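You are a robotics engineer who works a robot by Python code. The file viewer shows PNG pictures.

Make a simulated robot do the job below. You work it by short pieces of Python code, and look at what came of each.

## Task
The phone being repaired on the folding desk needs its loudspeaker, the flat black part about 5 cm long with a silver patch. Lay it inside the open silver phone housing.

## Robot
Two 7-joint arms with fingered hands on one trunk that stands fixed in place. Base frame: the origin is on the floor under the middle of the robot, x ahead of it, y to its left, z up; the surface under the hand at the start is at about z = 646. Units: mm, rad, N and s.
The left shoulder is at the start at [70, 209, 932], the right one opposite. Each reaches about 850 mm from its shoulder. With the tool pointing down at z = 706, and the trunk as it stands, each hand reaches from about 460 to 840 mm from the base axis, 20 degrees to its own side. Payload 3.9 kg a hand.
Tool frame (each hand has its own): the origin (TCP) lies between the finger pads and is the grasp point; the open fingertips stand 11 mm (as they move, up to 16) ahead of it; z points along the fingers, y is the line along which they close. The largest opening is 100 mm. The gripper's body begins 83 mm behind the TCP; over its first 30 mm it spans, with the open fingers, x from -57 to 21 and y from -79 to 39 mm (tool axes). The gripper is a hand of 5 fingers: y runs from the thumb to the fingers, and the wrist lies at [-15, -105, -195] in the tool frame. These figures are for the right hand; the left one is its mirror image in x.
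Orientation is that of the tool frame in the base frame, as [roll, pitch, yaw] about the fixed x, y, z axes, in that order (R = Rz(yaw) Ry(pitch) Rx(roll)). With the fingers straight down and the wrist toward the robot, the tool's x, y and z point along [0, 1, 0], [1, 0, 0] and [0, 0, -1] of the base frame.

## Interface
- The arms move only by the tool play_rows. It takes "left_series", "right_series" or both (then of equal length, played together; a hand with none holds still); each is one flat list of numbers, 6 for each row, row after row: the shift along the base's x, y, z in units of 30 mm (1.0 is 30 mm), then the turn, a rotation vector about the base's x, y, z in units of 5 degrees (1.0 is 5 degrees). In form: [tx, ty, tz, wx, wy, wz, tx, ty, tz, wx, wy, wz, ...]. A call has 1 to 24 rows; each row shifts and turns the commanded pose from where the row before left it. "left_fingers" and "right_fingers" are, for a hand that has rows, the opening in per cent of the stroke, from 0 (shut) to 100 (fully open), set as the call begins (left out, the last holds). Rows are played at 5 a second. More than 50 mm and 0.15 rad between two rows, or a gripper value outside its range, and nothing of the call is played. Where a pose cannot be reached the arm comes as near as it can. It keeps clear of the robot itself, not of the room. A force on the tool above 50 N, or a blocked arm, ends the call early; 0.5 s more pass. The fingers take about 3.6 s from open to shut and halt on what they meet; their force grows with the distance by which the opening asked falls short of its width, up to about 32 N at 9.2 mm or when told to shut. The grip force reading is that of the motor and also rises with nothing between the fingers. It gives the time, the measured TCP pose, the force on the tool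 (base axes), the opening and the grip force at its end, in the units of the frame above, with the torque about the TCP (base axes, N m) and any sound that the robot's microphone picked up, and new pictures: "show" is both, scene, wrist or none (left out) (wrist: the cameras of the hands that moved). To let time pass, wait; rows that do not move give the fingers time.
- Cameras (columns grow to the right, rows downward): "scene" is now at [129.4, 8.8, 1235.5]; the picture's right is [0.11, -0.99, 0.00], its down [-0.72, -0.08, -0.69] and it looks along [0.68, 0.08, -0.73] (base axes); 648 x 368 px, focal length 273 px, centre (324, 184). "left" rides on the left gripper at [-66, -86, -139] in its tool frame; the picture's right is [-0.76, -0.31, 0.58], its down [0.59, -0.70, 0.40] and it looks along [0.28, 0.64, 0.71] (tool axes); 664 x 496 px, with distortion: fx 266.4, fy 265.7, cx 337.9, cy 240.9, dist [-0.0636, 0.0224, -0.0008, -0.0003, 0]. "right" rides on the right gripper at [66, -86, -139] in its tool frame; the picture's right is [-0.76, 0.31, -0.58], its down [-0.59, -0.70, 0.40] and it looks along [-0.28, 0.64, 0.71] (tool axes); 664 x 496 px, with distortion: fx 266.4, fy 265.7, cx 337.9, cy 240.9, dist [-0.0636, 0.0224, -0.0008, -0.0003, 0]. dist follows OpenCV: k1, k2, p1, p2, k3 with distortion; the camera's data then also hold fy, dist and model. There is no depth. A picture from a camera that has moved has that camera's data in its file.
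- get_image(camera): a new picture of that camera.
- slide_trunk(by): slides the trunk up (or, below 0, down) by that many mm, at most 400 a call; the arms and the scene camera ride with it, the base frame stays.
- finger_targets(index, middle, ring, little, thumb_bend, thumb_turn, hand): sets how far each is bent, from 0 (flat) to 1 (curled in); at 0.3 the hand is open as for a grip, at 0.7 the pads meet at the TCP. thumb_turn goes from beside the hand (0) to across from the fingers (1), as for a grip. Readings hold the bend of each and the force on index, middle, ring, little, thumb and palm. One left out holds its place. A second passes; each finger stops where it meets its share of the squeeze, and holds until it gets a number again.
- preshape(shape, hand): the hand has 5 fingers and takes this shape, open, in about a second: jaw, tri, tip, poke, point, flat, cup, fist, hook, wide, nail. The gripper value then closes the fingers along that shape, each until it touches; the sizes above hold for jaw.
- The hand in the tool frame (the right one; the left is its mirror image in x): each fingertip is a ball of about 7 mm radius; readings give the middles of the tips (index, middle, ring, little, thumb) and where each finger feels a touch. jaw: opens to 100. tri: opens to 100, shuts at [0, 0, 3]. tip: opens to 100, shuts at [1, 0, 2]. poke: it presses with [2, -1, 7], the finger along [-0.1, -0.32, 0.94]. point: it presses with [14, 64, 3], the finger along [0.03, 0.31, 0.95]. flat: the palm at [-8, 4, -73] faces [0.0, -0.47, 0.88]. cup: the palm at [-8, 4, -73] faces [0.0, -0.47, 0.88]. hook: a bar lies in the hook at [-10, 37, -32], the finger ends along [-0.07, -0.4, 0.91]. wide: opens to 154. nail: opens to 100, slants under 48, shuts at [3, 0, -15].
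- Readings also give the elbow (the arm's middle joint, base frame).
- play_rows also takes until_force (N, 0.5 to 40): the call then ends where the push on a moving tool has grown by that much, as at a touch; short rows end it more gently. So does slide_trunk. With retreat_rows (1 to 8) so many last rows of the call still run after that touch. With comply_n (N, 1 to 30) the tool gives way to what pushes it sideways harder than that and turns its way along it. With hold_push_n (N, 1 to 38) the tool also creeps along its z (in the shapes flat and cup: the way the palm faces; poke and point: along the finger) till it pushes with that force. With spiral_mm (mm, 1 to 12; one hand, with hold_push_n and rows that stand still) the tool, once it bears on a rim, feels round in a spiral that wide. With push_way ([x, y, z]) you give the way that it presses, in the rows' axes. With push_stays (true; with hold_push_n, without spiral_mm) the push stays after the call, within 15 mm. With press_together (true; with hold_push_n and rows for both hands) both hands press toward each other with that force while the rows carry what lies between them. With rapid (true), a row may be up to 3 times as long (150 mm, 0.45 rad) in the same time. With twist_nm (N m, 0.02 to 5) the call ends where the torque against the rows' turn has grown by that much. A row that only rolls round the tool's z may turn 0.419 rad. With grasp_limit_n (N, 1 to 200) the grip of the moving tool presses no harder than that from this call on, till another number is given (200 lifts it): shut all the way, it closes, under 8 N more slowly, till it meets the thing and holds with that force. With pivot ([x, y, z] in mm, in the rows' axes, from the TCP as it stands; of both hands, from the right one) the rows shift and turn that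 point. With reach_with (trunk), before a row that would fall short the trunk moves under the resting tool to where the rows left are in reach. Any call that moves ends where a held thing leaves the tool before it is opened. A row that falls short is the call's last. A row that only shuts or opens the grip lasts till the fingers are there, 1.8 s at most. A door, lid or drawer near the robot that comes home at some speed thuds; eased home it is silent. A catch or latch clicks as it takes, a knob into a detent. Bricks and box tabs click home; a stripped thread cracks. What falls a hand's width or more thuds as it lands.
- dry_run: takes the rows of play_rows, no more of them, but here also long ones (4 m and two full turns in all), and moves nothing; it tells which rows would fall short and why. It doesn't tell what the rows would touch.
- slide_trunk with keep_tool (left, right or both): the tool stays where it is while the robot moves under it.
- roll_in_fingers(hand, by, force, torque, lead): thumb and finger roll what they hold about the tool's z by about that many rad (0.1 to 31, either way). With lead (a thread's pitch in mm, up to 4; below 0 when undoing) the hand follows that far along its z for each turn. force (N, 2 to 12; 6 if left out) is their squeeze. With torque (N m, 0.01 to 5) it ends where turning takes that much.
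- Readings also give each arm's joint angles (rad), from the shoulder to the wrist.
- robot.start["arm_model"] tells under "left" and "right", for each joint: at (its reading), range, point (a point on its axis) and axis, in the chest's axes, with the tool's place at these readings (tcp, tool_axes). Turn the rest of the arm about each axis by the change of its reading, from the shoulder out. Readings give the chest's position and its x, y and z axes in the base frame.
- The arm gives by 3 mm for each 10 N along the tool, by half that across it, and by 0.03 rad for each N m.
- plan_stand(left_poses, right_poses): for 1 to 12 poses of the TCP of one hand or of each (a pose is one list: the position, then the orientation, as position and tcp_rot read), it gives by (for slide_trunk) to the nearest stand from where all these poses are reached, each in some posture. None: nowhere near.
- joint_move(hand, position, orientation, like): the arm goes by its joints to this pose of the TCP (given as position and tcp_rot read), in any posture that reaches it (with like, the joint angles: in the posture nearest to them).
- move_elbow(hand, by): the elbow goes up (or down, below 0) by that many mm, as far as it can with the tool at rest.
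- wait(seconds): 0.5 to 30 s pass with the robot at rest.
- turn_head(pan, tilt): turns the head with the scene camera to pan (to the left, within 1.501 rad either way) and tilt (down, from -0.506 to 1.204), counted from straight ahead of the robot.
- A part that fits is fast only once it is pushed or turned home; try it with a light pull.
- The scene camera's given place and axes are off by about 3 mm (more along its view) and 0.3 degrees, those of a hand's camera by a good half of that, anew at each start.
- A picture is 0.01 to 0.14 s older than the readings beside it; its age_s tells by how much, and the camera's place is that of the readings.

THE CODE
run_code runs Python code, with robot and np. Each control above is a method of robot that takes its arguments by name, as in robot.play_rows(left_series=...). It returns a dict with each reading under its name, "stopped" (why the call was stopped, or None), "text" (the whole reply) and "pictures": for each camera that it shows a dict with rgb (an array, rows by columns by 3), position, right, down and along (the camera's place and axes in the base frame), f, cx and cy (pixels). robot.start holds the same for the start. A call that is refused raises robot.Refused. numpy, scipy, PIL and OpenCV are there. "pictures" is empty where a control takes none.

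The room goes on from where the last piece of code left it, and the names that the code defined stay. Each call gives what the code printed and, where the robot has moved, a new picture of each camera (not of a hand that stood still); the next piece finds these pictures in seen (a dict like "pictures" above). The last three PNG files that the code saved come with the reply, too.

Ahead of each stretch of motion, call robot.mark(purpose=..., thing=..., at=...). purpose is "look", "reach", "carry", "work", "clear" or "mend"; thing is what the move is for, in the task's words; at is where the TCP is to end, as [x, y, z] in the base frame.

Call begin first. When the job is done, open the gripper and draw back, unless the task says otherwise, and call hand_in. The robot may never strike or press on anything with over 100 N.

Request:
begin()

```text
The code runs in /workdir/runs/start0.
time_s: 0.0
left_position: [555.8, 223.4, 843.6]
left_tcp_rot: [-3.142, 0.0, 1.61]
left_contact_force: [-0.8, -0.5, 0.8]
left_wrist_torque: [-0.01, 0.03, -0.01]
left_gripper_width: 99.9
left_finger_force: 0.1
left_shape: jaw
left_bend: [0.3, 0.3, 0.3, 0.3, 0.3, 0.98]
left_finger forces: [0.1, 0.1, 0.0, 0.1, 0.0, 0.1]
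left_fingertips: [[-5.6, 55.5, 0.1], [10.7, 56.5, 3.7], [28.3, 58.2, 0.3], [42.9, 52.9, -21.1], [0.7, -57.9, 2.9]]
left_joint angles: [2.677, 0.911, 0.586, 1.976, 1.302, 1.086, -2.484]
left_elbow: [176.8, 428.0, 1091.5]
right_position: [576.2, -165.5, 861.0]
right_tcp_rot: [3.139, 0.0, 1.607]
right_contact_force: [-0.3, 0.2, -0.6]
right_wrist_torque: [0.0, 0.01, 0.0]
right_gripper_width: 100.1
right_finger_force: 0.2
right_shape: jaw
right_bend: [0.3, 0.3, 0.3, 0.3, 0.3, 0.98]
right_finger forces: [0.0, 0.0, 0.0, 0.0, 0.0, 0.0]
right_fingertips: [[7.1, 54.5, 0.4], [-11.0, 56.5, 4.1], [-27.5, 57.5, -0.4], [-42.6, 52.9, -20.8], [-0.2, -57.7, 2.1]]
right_joint angles: [2.89, 0.094, 0.126, 1.871, -0.232, -0.464, 0.417]
right_elbow: [168.8, -229.5, 1202.6]
trunk travel left (down, up): [-574.0, 266.0]
chest position: [0.3, -0.0, 932.4]
chest axes: [[1.0, 0.0, 0.0], [0.0, 1.0, 0.0], [0.0, 0.0, 1.0]]
head pan, tilt: [0.11, 0.815]
at 0 s; pictures: scene, right, left
```

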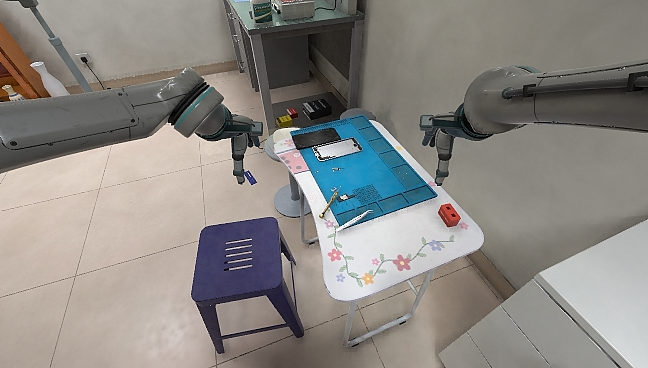

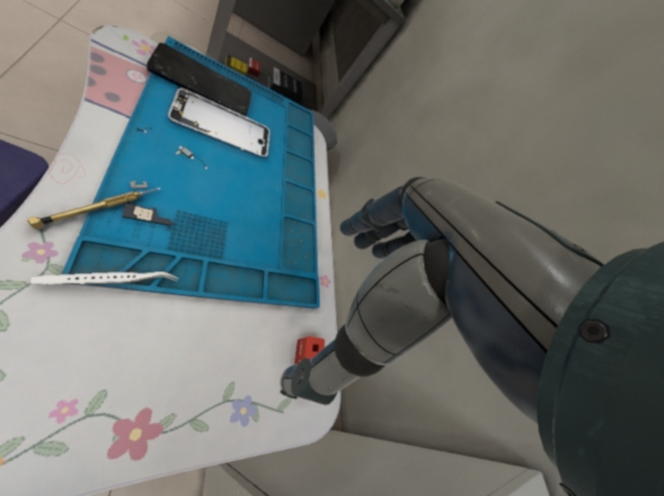

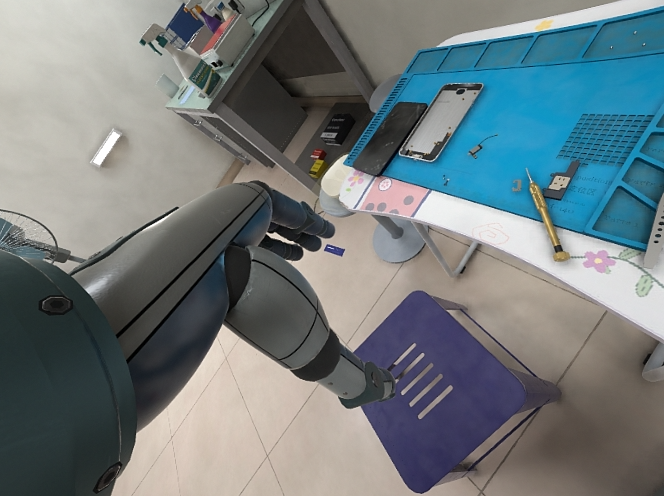

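```python
import numpy as np, cv2
from PIL import Image
S=robot.start
print(S.keys())
P=S['pictures']
for k,v in P.items():
    print(k,{a:b for a,b in v.items() if a!='rgb'})
def crop(p,box,s,name):
    im=Image.fromarray(np.asarray(p['rgb']).astype(np.uint8)).crop(box)
    im=im.resize((im.width*s,im.height*s),Image.BICUBIC); im.save(name)
crop(P['scene'],(270,100,490,260),5,'a.png')
crop(P['right'],(10,30,330,320),4,'b.png')
crop(P['left'],(380,60,664,290),4,'c.png')
print(S['arm_model'])
```

```text
dict_keys(['stopped', 'text', 'time_s', 'left_position', 'left_tcp_rot', 'left_contact_force', 'left_wrist_torque', 'left_gripper_width', 'left_finger_force', 'left_shape', 'left_bend', 'left_finger forces', 'left_fingertips', 'left_joint angles', 'left_elbow', 'right_position', 'right_tcp_rot', 'right_contact_force', 'right_wrist_torque', 'right_gripper_width', 'right_finger_force', 'right_shape', 'right_bend', 'right_finger forces', 'right_fingertips', 'right_joint angles', 'right_elbow', 'trunk travel left (down, up)', 'chest position', 'chest axes', 'head pan, tilt', 'pictures', 'arm_model'])
scene {'position': array([ 129.4,    8.8, 1235.5]), 'right': array([ 0.1104, -0.9939,  0.    ]), 'down': array([-0.7232, -0.0804, -0.6859]), 'along': array([ 0.6817,  0.0757, -0.7277]), 'f': 273.4, 'cx': 324.0, 'cy': 184.0, 'age_s': 0.045}
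right {'position': array([ 488.4, -101.7, 1000.2]), 'right': array([ 0.3361, -0.7442,  0.5772]), 'down': array([-0.6795, -0.6159, -0.3986]), 'along': array([ 0.6522, -0.2582, -0.7127]), 'f': 266.4, 'cx': 337.9, 'cy': 240.9, 'fy': 265.7, 'dist': array([-0.0636,  0.0224, -0.0008, -0.0003,  0.    ]), 'model': 'radial', 'age_s': 0.019}
left {'position': array([472.3, 154.6, 983.1]), 'right': array([-0.2768, -0.7682, -0.5773]), 'down': array([-0.7247,  0.5614, -0.3995]), 'along': array([ 0.631 ,  0.3078, -0.7121]), 'f': 266.4, 'cx': 337.9, 'cy': 240.9, 'fy': 265.7, 'dist': array([-0.0636,  0.0224, -0.0008, -0.0003,  0.    ]), 'model': 'radial', 'age_s': 0.027}
{'left': {'at': [2.67699, 0.91141, 0.58573, 1.97589, 1.30167, 1.0849, -2.48291], 'range': [[-1.15192, 2.96706], [-0.40143, 2.56563], [-2.56563, 2.56563], [0.03491, 2.51327], [-2.86234, 2.86234], [-2.86234, 2.86234], [-3.00197, 3.00197]], 'point': [[70.0, 139.5, 0.0], [70.0, 208.7, 0.0], [93.7, 277.1, 47.3], [177.0, 426.4, 158.3], [277.0, 376.9, 151.9], [450.3, 234.2, 106.1], [483.4, 235.5, 62.1]], 'axis': [[0.0, -1.0, 0.0], [-0.894, 0.0, 0.4481], [-0.2745, -0.7903, -0.5477], [0.199, 0.5106, -0.8365], [-0.7565, 0.6227, 0.2001], [0.0959, 0.6888, 0.7185], [-0.6015, -0.0232, 0.7986]], 'slides': [False, False, False, False, False, False, False], 'tcp': [556.0, 223.3, -88.9], 'tool_axes': [[-0.0383, 0.9993, 0.0001], [0.9993, 0.0383, 0.0001], [0.0001, 0.0001, -1.0]]}, 'right': {'at': [2.89044, 0.09355, 0.12514, 1.87134, -0.23265, -0.46373, 0.41713], 'range': [[-1.15192, 2.96706], [-0.40143, 2.56563], [-2.56563, 2.56563], [0.03491, 2.51327], [-2.86234, 2.86234], [-2.86234, 2.86234], [-3.00197, 3.00197]], 'point': [[70.0, -139.5, 0.0], [70.0, -208.7, 0.0], [91.4, -216.8, 83.4], [169.9, -232.0, 270.9], [276.7, -217.8, 241.1], [470.9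, -184.3, 124.2], [504.0, -183.0, 80.4]], 'axis': [[0.0, -1.0, 0.0], [0.9686, 0.0, -0.2485], [0.2474, -0.0935, 0.9644], [-0.0978, 0.9878, 0.1209], [0.8475, 0.1464, -0.5103], [0.6105, -0.7696, -0.1871], [0.6023, 0.0218, -0.798]], 'slides': [False, False, False, False, False, False, False], 'tcp': [575.7, -165.5, -70.6], 'tool_axes': [[-0.0372, 0.9993, -0.0007], [0.9993, 0.0372, 0.0011], [0.0012, -0.0007, -1.0]]}}
at 0 s; pictures: a.png, b.png, c.png
```

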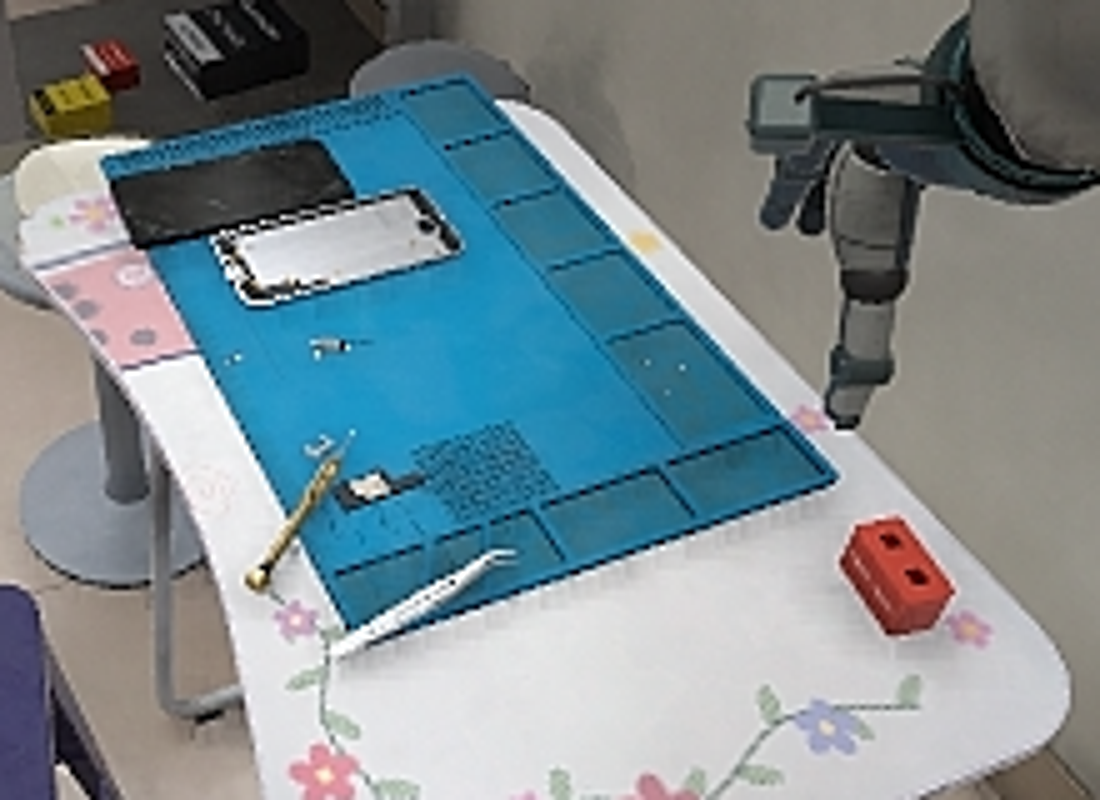

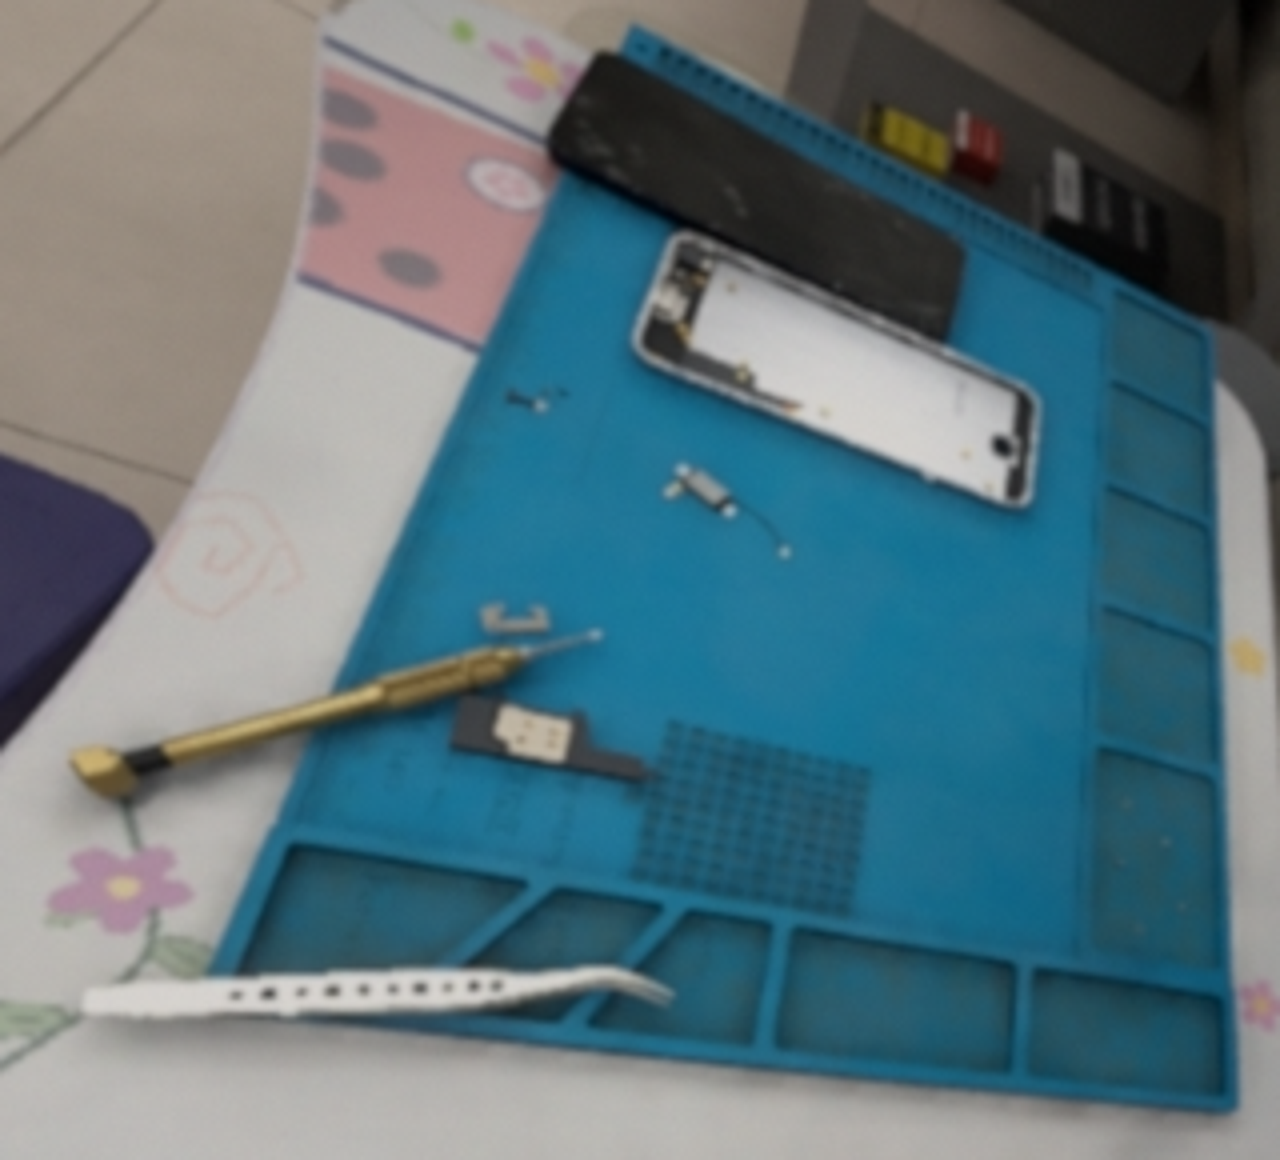

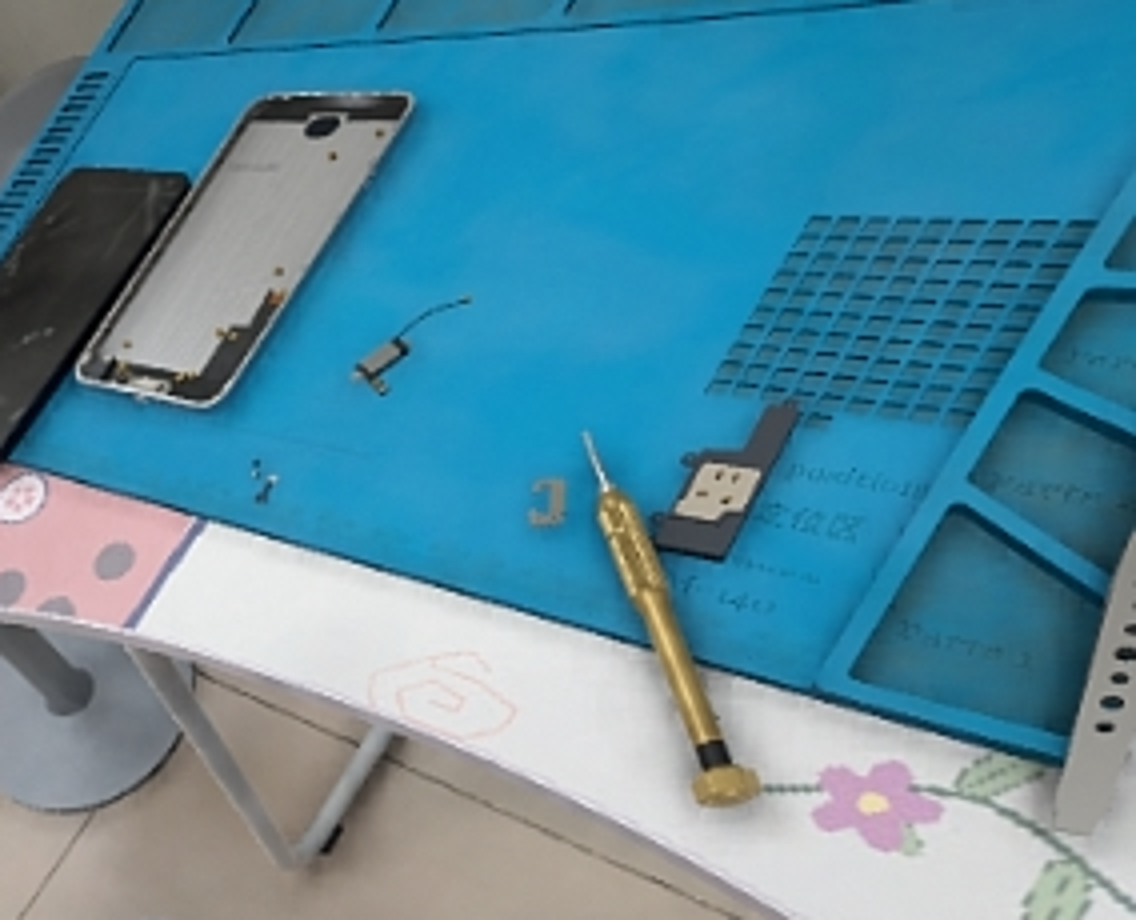

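```python
def Kd(p):
    K=np.array([[p['f'],0,p['cx']],[0,p.get('fy',p['f']),p['cy']],[0,0,1.]])
    d=np.array(p.get('dist',np.zeros(5)),float)
    return K,d
def Rc(p):
    R=np.stack([p['right'],p['down'],p['along']],1).astype(float)
    u,s,vt=np.linalg.svd(R); return u@vt
def ray(p,uv):
    K,d=Kd(p)
    n=cv2.undistortPoints(np.array([[uv]],float),K,d)[0,0]
    r=Rc(p)@np.array([n[0],n[1],1.]); return np.array(p['position'],float),r/np.linalg.norm(r)
def onz(p,uv,z):
    o,r=ray(p,uv); return o+r*(z-o[2])/r[2]
def tri(obs):
    A=np.zeros((3,3));b=np.zeros(3);rs=[]
    for p,uv in obs:
        o,r=ray(p,uv);M=np.eye(3)-np.outer(r,r);A+=M;b+=M@o;rs.append((o,M))
    x=np.linalg.solve(A,b)
    return x,[round(float(np.linalg.norm(M@(x-o))),1) for o,M in rs]
def proj(p,X):
    K,d=Kd(p);X=np.asarray(X,float).reshape(-1,3)
    c=(X-np.array(p['position']))@Rc(p)
    x=c[:,0]/c[:,2];y=c[:,1]/c[:,2];r2=x*x+y*y
    k=1+d[0]*r2+d[1]*r2*r2+d[4]*r2**3
    xd=x*k+2*d[2]*x*y+d[3]*(r2+2*x*x);yd=y*k+d[2]*(r2+2*y*y)+2*d[3]*x*y
    return np.stack([K[0,0]*xd+K[0,2],K[1,1]*yd+K[1,2]],1)
def ortho(p,xr,yr,z,s,grid=10):
    xs=np.arange(xr[1],xr[0],-1/s);ys=np.arange(yr[1],yr[0],-1/s)
    X,Y=np.meshgrid(xs,ys,indexing='ij')
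    uv=proj(p,np.stack([X.ravel(),Y.ravel(),np.full(X.size,z)],1)).astype(np.float32)
    im=cv2.remap(np.asarray(p['rgb']).astype(np.uint8),uv[:,0].reshape(X.shape),uv[:,1].reshape(X.shape),cv2.INTER_CUBIC)
    im=np.ascontiguousarray(im)
    if grid:
        for x in range(int(np.ceil(xr[0]/grid))*grid,int(xr[1])+1,grid):
            r=int(round((xr[1]-x)*s)); cv2.putText(im,str(x),(0,r+4),0,0.4,(255,255,0),1)
            for y in range(int(np.ceil(yr[0]/grid))*grid,int(yr[1])+1,grid):
                c=int(round((yr[1]-y)*s)); cv2.circle(im,(c,r),1,(255,0,0),-1)
        for y in range(int(np.ceil(yr[0]/grid))*grid,int(yr[1])+1,grid):
            c=int(round((yr[1]-y)*s)); cv2.putText(im,str(y),(c-10,12),0,0.4,(255,255,0),1)
    return im
def avg(cam,n=6):
    ps=[robot.get_image(camera=cam) for i in range(n)]
    ps=[q['pictures'][cam] for q in ps]
    p=dict(ps[0]); p['rgb']=np.mean([np.asarray(q['rgb'],float) for q in ps],0).round().astype(np.uint8)
    return p
A={c:avg(c) for c in ['scene','left','right']}
np.set_printoptions(precision=2,suppress=True)
def bR(u,v): return (10+(u+.5)/4-.5,30+(v+.5)/4-.5)
def bL(u,v): return (380+(u+.5)/4-.5,60+(v+.5)/4-.5)
def bS(u,v): return (270+(u+.5)/5-.5,100+(v+.5)/5-.5)
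pts={'sdtip':((597,634),(586,434),(353,433)),'patch':((535,733),(718,490),(369,486)),'cable':((784,551),(467,300),None),'camhole':((1003,445),(322,126),(427,227)),'screw1':((966,455),(333,156),None),'screw2':((825,413),(279,271),None),'screw3':((731,288),(127,344),None),'flower':((124,887),(873,803),(297,620)),'gridc':((672,720),(706,392),None),'gridc2':((872,768),(810,216),(515,422))}
for k,(r,l,s) in pts.items():
    o=[(A['right'],bR(*r)),(A['left'],bL(*l))]
    print(k,*tri(o), tri(o+[(A['scene'],bS(*s))]) if s else '')
Image.fromarray(np.hstack([ortho(A[c],(560,700),(-50,90),650,5) for c in ['left','right']])).save('a.png')
Image.fromarray(np.hstack([ortho(A[c],(540,940),(-130,170),650,2.4,20) for c in ['left','right']])).save('b.png')
```

```text
sdtip [673.37  24.32 659.27] [0.0, 0.0] (array([673.9 ,  23.36, 655.24]), [2.5, 1.7, 3.7])
patch [635.99  13.11 655.55] [0.2, 0.2] (array([636.37,  11.89, 651.87]), [2.5, 1.1, 3.2])
cable [749.39  11.24 654.35] [0.1, 0.1] 
camhole [869.8   -9.73 657.36] [0.3, 0.3] (array([870.37, -11.59, 654.61]), [2.6, 2.4, 4.7])
screw1 [851.3   -2.78 656.09] [0.7, 0.7] 
screw2 [816.98  44.13 655.65] [0.8, 0.8] 
screw3 [837.21 105.08 656.08] [1.2, 1.2] 
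flower [546.39  45.47 646.75] [0.2, 0.2] (array([546.22,  44.2 , 643.35]), [2.6, 0.7, 3.1])
gridc [667.78  -8.59 651.76] [0.7, 0.7] 
gridc2 [698.18 -65.   653.35] [0.6, 0.6] (array([699.91, -68.54, 647.89]), [4.5, 1.1, 5.4])
at 0 s; pictures: a.png, b.png
```

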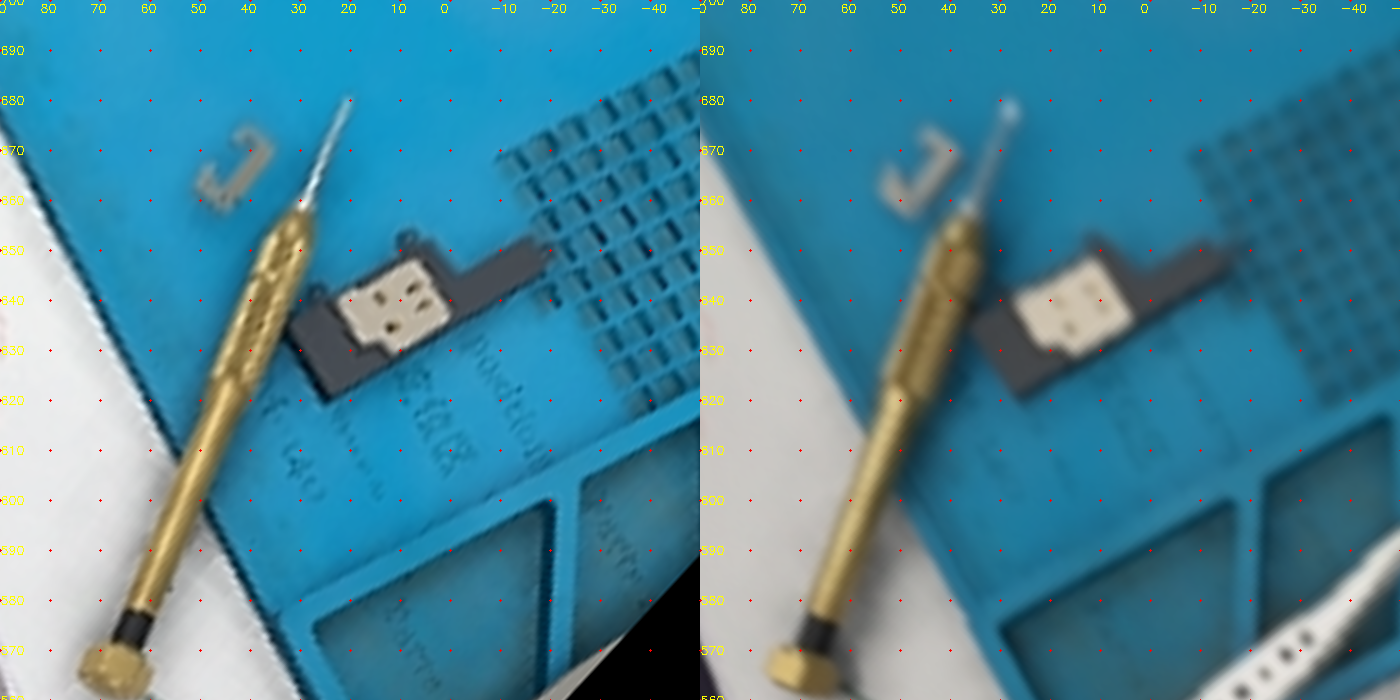

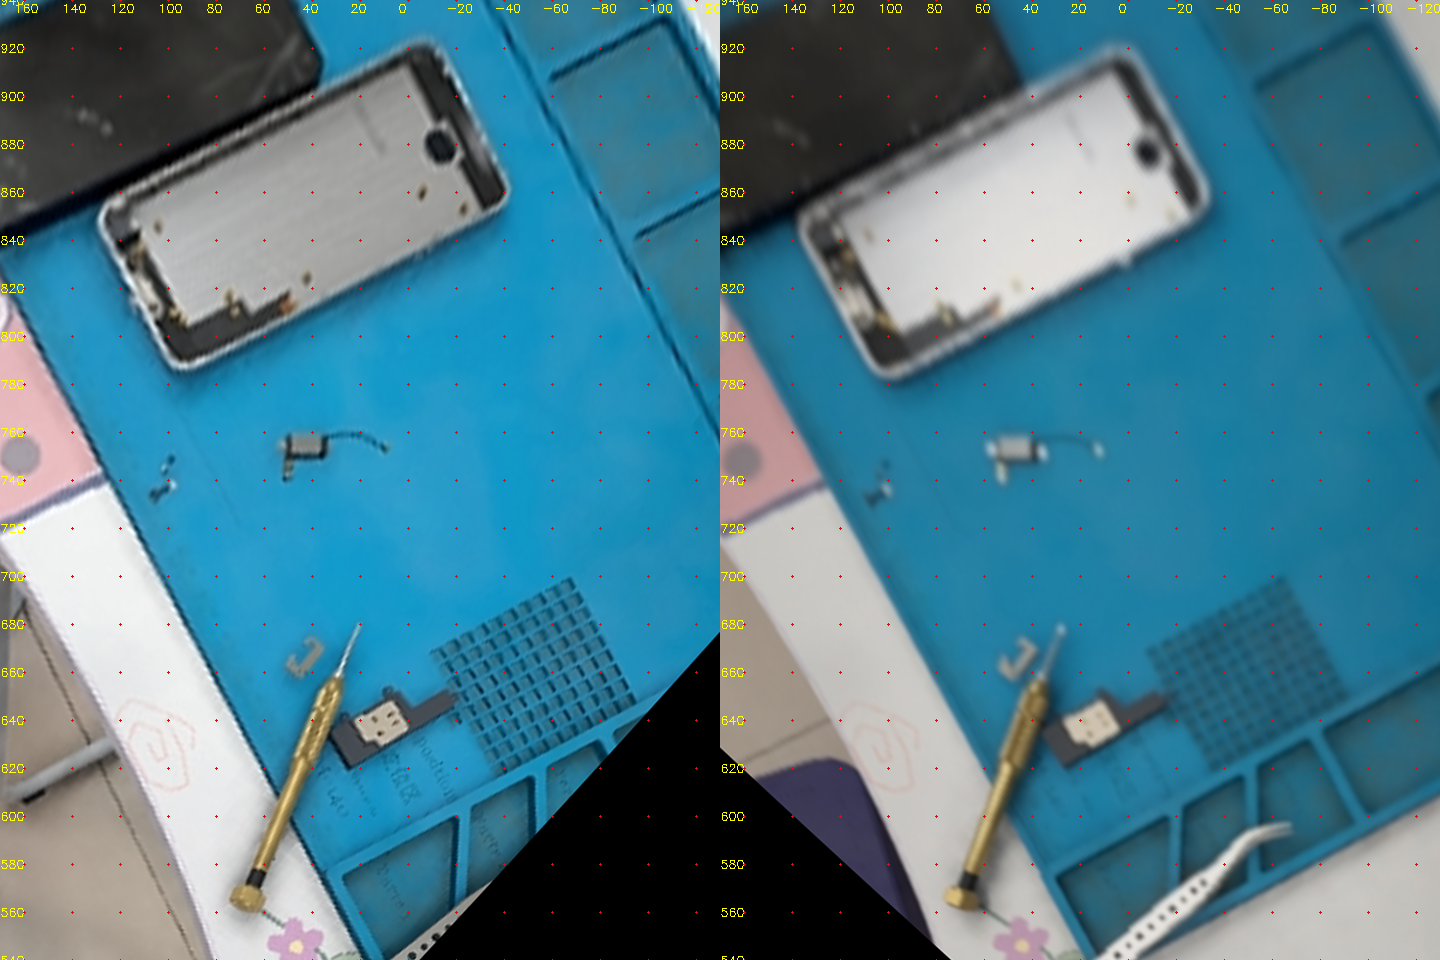

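```python
from scipy.spatial.transform import Rotation as Rot
from scipy.optimize import least_squares
Image.fromarray(np.hstack([ortho(A[c],(760,930),(-50,150),655,4,10) for c in ['left','right']])).save('a.png')
AM=S['arm_model']
def fk(h,q,chest=932.4,allp=False):
    m=AM[h];R=np.eye(3);t=np.zeros(3);ps=[]
    for i in range(7):
        a=np.array(m['axis'][i]);a=a/np.linalg.norm(a);p=np.array(m['point'][i])
        ps.append(R@p+t+[0.3,0,chest])
        Ri=Rot.from_rotvec(a*(q[i]-m['at'][i])).as_matrix()
        t=R@(p-Ri@p)+t;R=R@Ri
    pos=R@np.array(m['tcp'])+t+[0.3,0,chest];RR=R@np.array(m['tool_axes']).T
    return (pos,RR,np.array(ps)) if allp else (pos,RR)
for q4 in [0.035,0.1,0.2,0.3,0.4,0.5,0.6,0.8]:
    q=list(AM['left']['at']);q[3]=q4
    _,_,ps=fk('left',q,allp=True);print(q4,np.linalg.norm(ps[5]-ps[1]))
R0=np.array([[0,1,0],[1,0,0],[0,0,-1.]]).T
def Rt(yaw,fw=0,side=0):
    # fw: fingers lean forward; side: wrist leans to the left
    return Rot.from_euler('z',yaw,degrees=True).as_matrix()@Rot.from_euler('y',-fw,degrees=True).as_matrix()@Rot.from_euler('x',-side,degrees=True).as_matrix()@R0
def rpy(R): return list(Rot.from_matrix(R).as_euler('xyz'))
for h,pos,yaws in [('left',[832,68,648],[-10,5,25]),('right',[848,30,648],[20])]:
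  for yaw in yaws:
    for fw,side in [(0,0),(10,0),(15,0),(20,0),(25,0),(30,0),(35,0),(15,10),(20,10),(10,20)]:
        r=robot.plan_stand(**{h+'_poses':[pos+rpy(Rt(yaw,fw,side))]})
        print(h,yaw,fw,side,r['text'][:150].replace('\n',' '))
```

```text
0.035 625.941848235792
0.1 627.1880576017219
0.2 627.8193475877645
0.3 626.8907918124245
0.4 624.4047529744338
0.5 620.3675579991872
0.6 614.7894853708491
0.8 599.0714492913924
left -10 0 0 by: None
left -10 10 0 by: None
left -10 15 0 by: None
left -10 20 0 by: None
left -10 25 0 by: None
left -10 30 0 by: -100.0
left -10 35 0 by: -200.0
left -10 15 10 by: None
left -10 20 10 by: None
left -10 10 20 by: None
left 5 0 0 by: None
left 5 10 0 by: None
left 5 15 0 by: None
left 5 20 0 by: None
left 5 25 0 by: None
left 5 30 0 by: -100.0
left 5 35 0 by: -200.0
left 5 15 10 by: None
left 5 20 10 by: None
left 5 10 20 by: None
left 25 0 0 by: None
left 25 10 0 by: None
left 25 15 0 by: None
left 25 20 0 by: None
left 25 25 0 by: None
left 25 30 0 by: None
left 25 35 0 by: None
left 25 15 10 by: None
left 25 20 10 by: None
left 25 10 20 by: None
right 20 0 0 by: None
right 20 10 0 by: None
right 20 15 0 by: None
right 20 20 0 by: None
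right 20 25 0 by: None
right 20 30 0 by: None
right 20 35 0 by: None
right 20 15 10 by: None
right 20 20 10 by: None
right 20 10 20 by: None
at 0 s; pictures: scene, a.png
```

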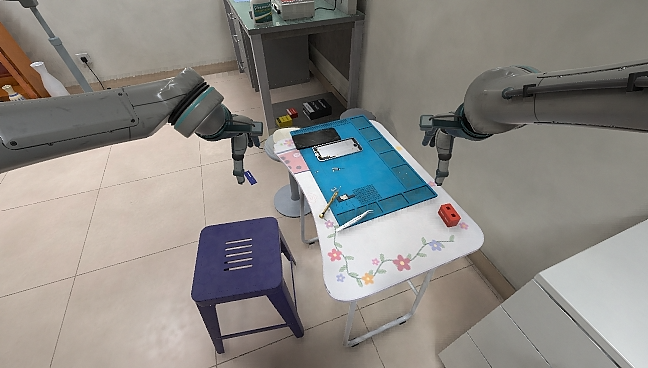

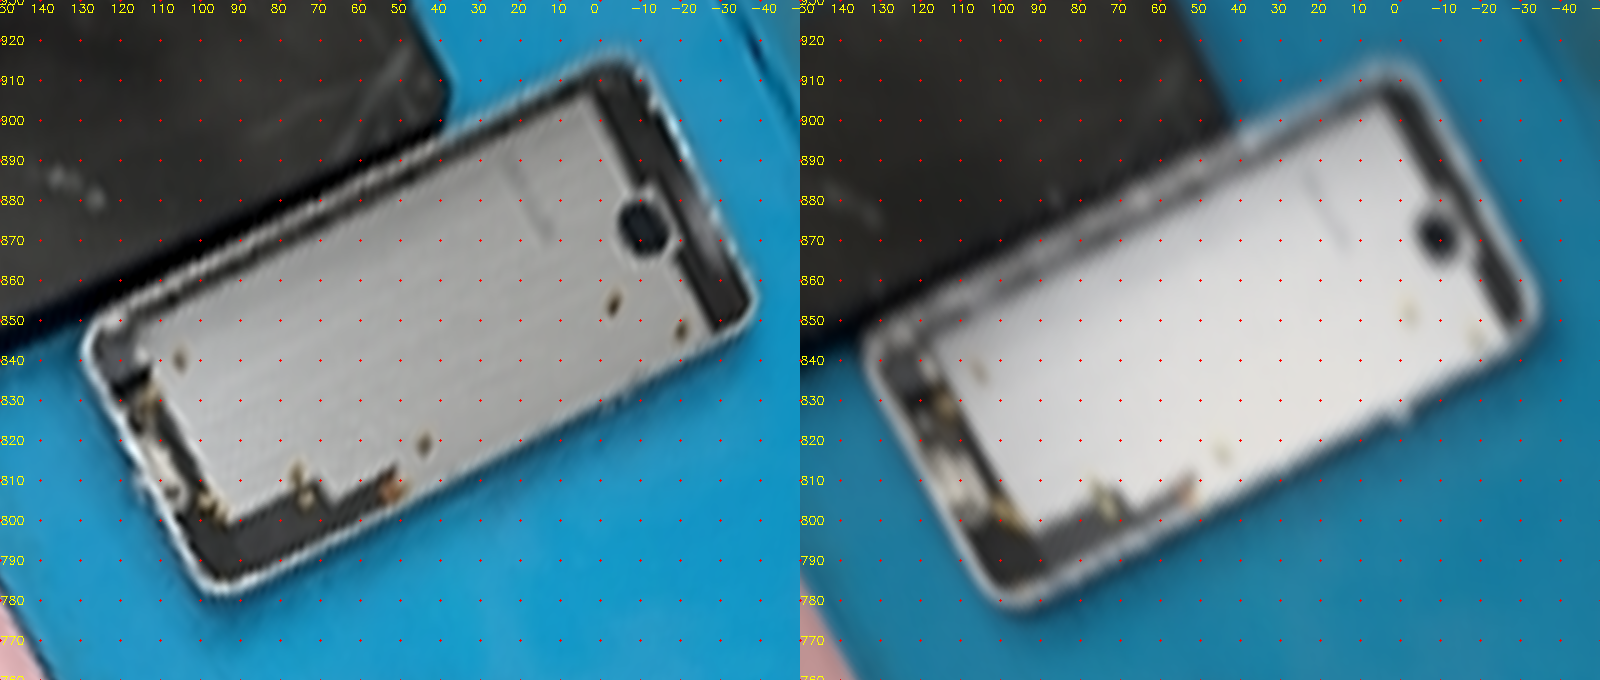

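```python
cur=S
def pose(h,r=None):
    r=r or cur
    return np.array(r[h+'_position'],float),Rot.from_euler('xyz',r[h+'_tcp_rot']).as_matrix()
def rows(p0,Ra,p1,Rb,n,prof=None):
    d=(np.array(p1,float)-p0)/30;w=np.degrees(Rot.from_matrix(Rb@Ra.T).as_rotvec())/5
    f=np.ones(n)/n if prof is None else np.array(prof,float)/np.sum(prof)
    return [float(x) for k in f for x in np.r_[d*k,w*k]]
p0,Ra=pose('left')
def wristd(pos,R,chest=None,h='left'):
    w=np.array(pos)+R@np.array([15 if h=='left' else -15,-105,-195.])
    d=w-np.array([70.3,208.7 if h=='left' else -208.7,chest or w[2]])
    return np.linalg.norm(d),w[2]
for yaw,fw,side in [(0,15,0),(0,20,0),(0,25,0),(0,30,0),(25,25,0),(25,30,0),(25,35,0),(25,25,10)]:
    R=Rt(yaw,fw,side);pos=[828,68,770]
    r=robot.dry_run(left_series=rows(p0,Ra,pos,R,12))
    print(yaw,fw,side,wristd(pos,R,932.4),r['text'][:700],'\n')
```

```text
0 15 0 (np.float64(618.7126979412691), np.float64(931.1795363906036)) every row is in reach
left fingertips at the last pose, as now bent (base frame): [[882.0, 61.0, 785.0], [885.0, 78.0, 781.0], [885.0, 95.0, 785.0], [875.0, 110.0, 805.0], [773.0, 67.0, 752.0]] 

0 20 0 (np.float64(605.7164138300413), np.float64(917.3279460040569)) every row is in reach
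left fingertips at the last pose, as now bent (base frame): [[880.0, 61.0, 789.0], [883.0, 78.0, 786.0], [883.0, 95.0, 790.0], [872.0, 110.0, 809.0], [775.0, 67.0, 748.0]] 

0 25 0 (np.float64(594.3489403116481), np.float64(902.3551009893733)) every row is in reach
left fingertips at the last pose, as now bent (base frame): [[878.0, 61.0, 794.0], [882.0, 78.0, 791.0], [881.0, 95.0, 795.0], [869.0, 110.0, 812.0], [777.0, 67.0, 743.0]] 

0 30 0 (np.float64(584.7940584957582), np.float64(886.3749537379656)) every row is in reach
left fingertips at the last pose, as now bent (base frame): [[876.0, 61.0, 798.0], [880.0, 78.0, 795.0], [879.0, 95.0, 799.0], [865.0, 110.0, 816.0], [780.0, 67.0, 739.0]] 

25 25 0 (np.float64(624.7955057988615), np.float64(902.3551009893733)) every row is in reach
left fingertips at the last pose, as now bent (base frame): [[876.0, 83.0, 794.0], [872.0, 100.0, 791.0], [864.0, 115.0, 795.0], [847.0, 123.0, 812.0], [782.0, 46.0, 743.0]] 

25 30 0 (np.float64(618.0098993158254), np.float64(886.3749537379656)) every row is in reach
left fingertips at the last pose, as now bent (base frame): [[874.0, 82.0, 798.0], [870.0, 99.0, 795.0], [862.0, 114.0, 799.0], [843.0, 122.0, 816.0], [784.0, 47.0, 739.0]] 

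25 35 0 (np.float64(612.853791788263), np.float64(869.5091228194935)) every row is in reach
left fingertips at the last pose, as now bent (base frame): [[872.0, 81.0, 802.0], [868.0, 98.0, 800.0], [860.0, 113.0, 804.0], [839.0, 120.0, 819.0], [787.0, 48.0, 735.0]] 

25 25 10 (np.float64(604.0215165396561), np.float64(897.3094944642235)) every row is in reach
left fingertips at the last pose, as now bent (base frame): [[876.0, 83.0, 795.0], [873.0, 99.0, 789.0], [866.0, 115.0, 790.0], [848.0, 127.0, 805.0], [782.0, 45.0, 743.0]]
at 0 s; pictures: scene
```

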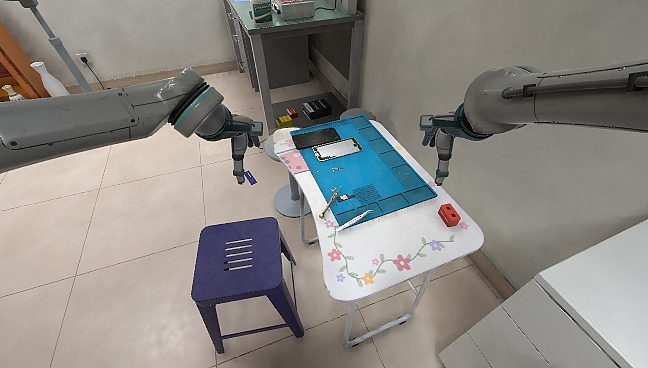

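```python
def show(r,h='left'):
    global cur
    cur=r
    print('stopped',r['stopped'],'t',r['time_s'])
    for k in r:
        if k.startswith(h+'_') or k.startswith('chest p') or 'sound' in k: print(' ',k,r[k])
robot.mark(purpose='reach',thing='loudspeaker',at=[636,12,648])
r=robot.preshape(shape='nail',hand='left');show(r)
r=robot.slide_trunk(by=-100);show(r);print(r['text'])
```

```text
stopped None t 0.9
  left_position [555.7, 223.4, 843.6]
  left_tcp_rot [-3.142, 0.0, 1.61]
  left_contact_force [-1.0, -0.3, 0.4]
  left_wrist_torque [0.03, -0.02, 0.02]
  left_gripper_width 99.9
  left_finger_force 0.0
  left_shape nail
  left_bend [0.3, 0.89, 0.9, 0.91, 0.29, 0.98]
  left_finger forces [0.1, 0.0, 0.0, 0.1, 0.1, 0.0]
  left_fingertips [[-1.0, 55.2, -0.4], [8.6, -10.3, -30.0], [23.7, -14.5, -34.3], [35.1, -14.0, -40.7], [0.7, -57.9, 2.9]]
  left_joint angles [2.677, 0.911, 0.585, 1.976, 1.302, 1.086, -2.482]
  left_elbow [176.8, 428.0, 1091.5]
  chest position [0.3, -0.0, 932.4]
stopped None t 2.7
  left_position [556.0, 224.4, 744.3]
  left_tcp_rot [-3.142, 0.0, 1.61]
  left_contact_force [0.0, -0.3, 0.2]
  left_wrist_torque [0.0, 0.03, -0.01]
  left_gripper_width 99.8
  left_finger_force 0.0
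  left_shape nail
  left_bend [0.3, 0.91, 0.93, 0.96, 0.29, 0.98]
  left_finger forces [0.0, 0.0, 0.1, 0.1, 0.1, 0.0]
  left_fingertips [[-1.4, 54.6, -1.3], [8.2, -11.5, -31.9], [23.7, -17.4, -41.0], [34.0, -14.1, -49.1], [0.7, -57.9, 2.9]]
  left_joint angles [2.679, 0.911, 0.585, 1.974, 1.304, 1.086, -2.485]
  left_elbow [177.3, 424.6, 990.1]
  chest position [0.0, -0.8, 832.0]
time_s: 2.7
left_position: [556.0, 224.4, 744.3]
left_tcp_rot: [-3.142, 0.0, 1.61]
left_contact_force: [0.0, -0.3, 0.2]
left_wrist_torque: [0.0, 0.03, -0.01]
left_gripper_width: 99.8
left_finger_force: 0.0
left_shape: nail
left_bend: [0.3, 0.91, 0.93, 0.96, 0.29, 0.98]
left_finger forces: [0.0, 0.0, 0.1, 0.1, 0.1, 0.0]
left_fingertips: [[-1.4, 54.6, -1.3], [8.2, -11.5, -31.9], [23.7, -17.4, -41.0], [34.0, -14.1, -49.1], [0.7, -57.9, 2.9]]
left_joint angles: [2.679, 0.911, 0.585, 1.974, 1.304, 1.086, -2.485]
left_elbow: [177.3, 424.6, 990.1]
right_position: [575.6, -164.9, 762.0]
right_tcp_rot: [3.139, 0.0, 1.607]
right_contact_force: [-0.5, 0.1, 0.1]
right_wrist_torque: [-0.01, -0.02, 0.02]
right_gripper_width: 100.1
right_finger_force: 0.1
right_shape: jaw
right_bend: [0.3, 0.3, 0.3, 0.3, 0.3, 0.98]
right_finger forces: [0.0, 0.0, 0.0, 0.1, 0.0, 0.0]
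right_fingertips: [[7.1, 54.5, 0.4], [-11.0, 56.5, 4.1], [-27.5, 57.5, -0.4], [-42.6, 52.9, -20.8], [-0.2, -57.7, 2.1]]
right_joint angles: [2.89, 0.094, 0.126, 1.871, -0.236, -0.464, 0.421]
right_elbow: [169.2, -230.1, 1105.2]
trunk travel left (down, up): [-474.0, 366.0]
chest position: [0.0, -0.8, 832.0]
chest axes: [[1.0, 0.0, 0.0002], [0.0, 1.0, 0.0001], [-0.0002, -0.0001, 1.0]]
head pan, tilt: [0.11, 0.815]
at 3 s; pictures: scene, right, left
```

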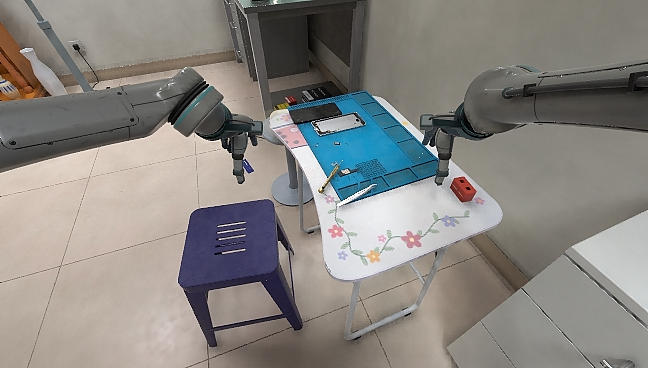

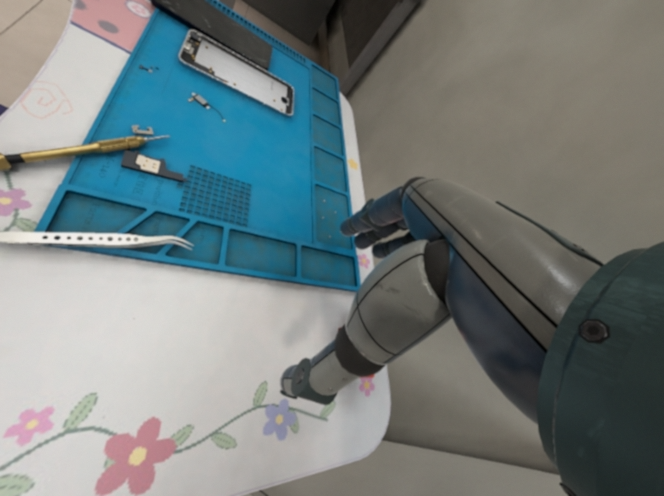

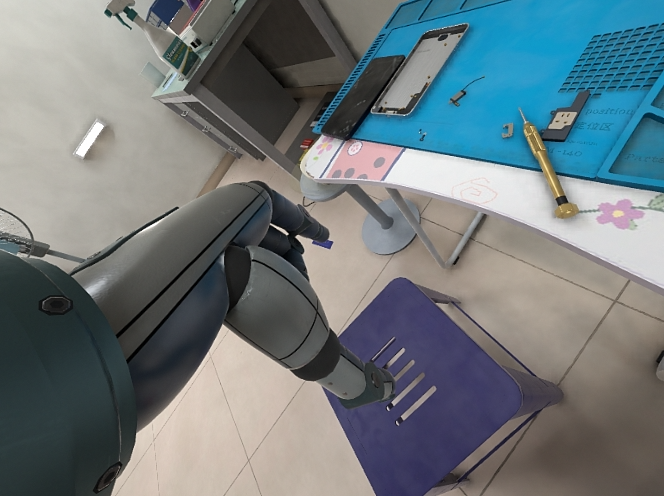

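```python
B={c:avg(c) for c in ['left','right']}
Image.fromarray(np.vstack([np.hstack([ortho(D[c],(605,685),(-30,60),655,8) for c in ['left','right']]) for D in (A,B)])).save('a.png')
crop(B['left'],(490,70,620,170),9,'b.png')
crop(B['right'],(90,110,220,210),9,'c.png')
p0,Ra=pose('left')
Rg=Rt(30);Rp=Rt(8,14)
ser=rows(p0,Ra,[636,12,700],Rg,8)+rows(np.array([636,12,700.]),Rg,[636,12,648],Rg,2)+rows(np.array([636,12,648.]),Rg,[636,12,690],Rg,1)+rows(np.array([636,12,690.]),Rg,[824,74,690],Rp,8)+rows(np.array([824,74,690.]),Rp,[824,74,650],Rp,2)
print(robot.dry_run(left_series=ser)['text'],wristd([824,74,650],Rp,832))
```

```text
every row is in reach
left fingertips at the last pose, as now bent (base frame): [[877.0, 79.0, 664.0], [805.0, 78.0, 678.0], [795.0, 93.0, 685.0], [793.0, 102.0, 694.0], [769.0, 65.0, 633.0]] (np.float64(620.4203447300999), np.float64(813.8058675858542))
at 3 s; pictures: scene, a.png, b.png, c.png
```

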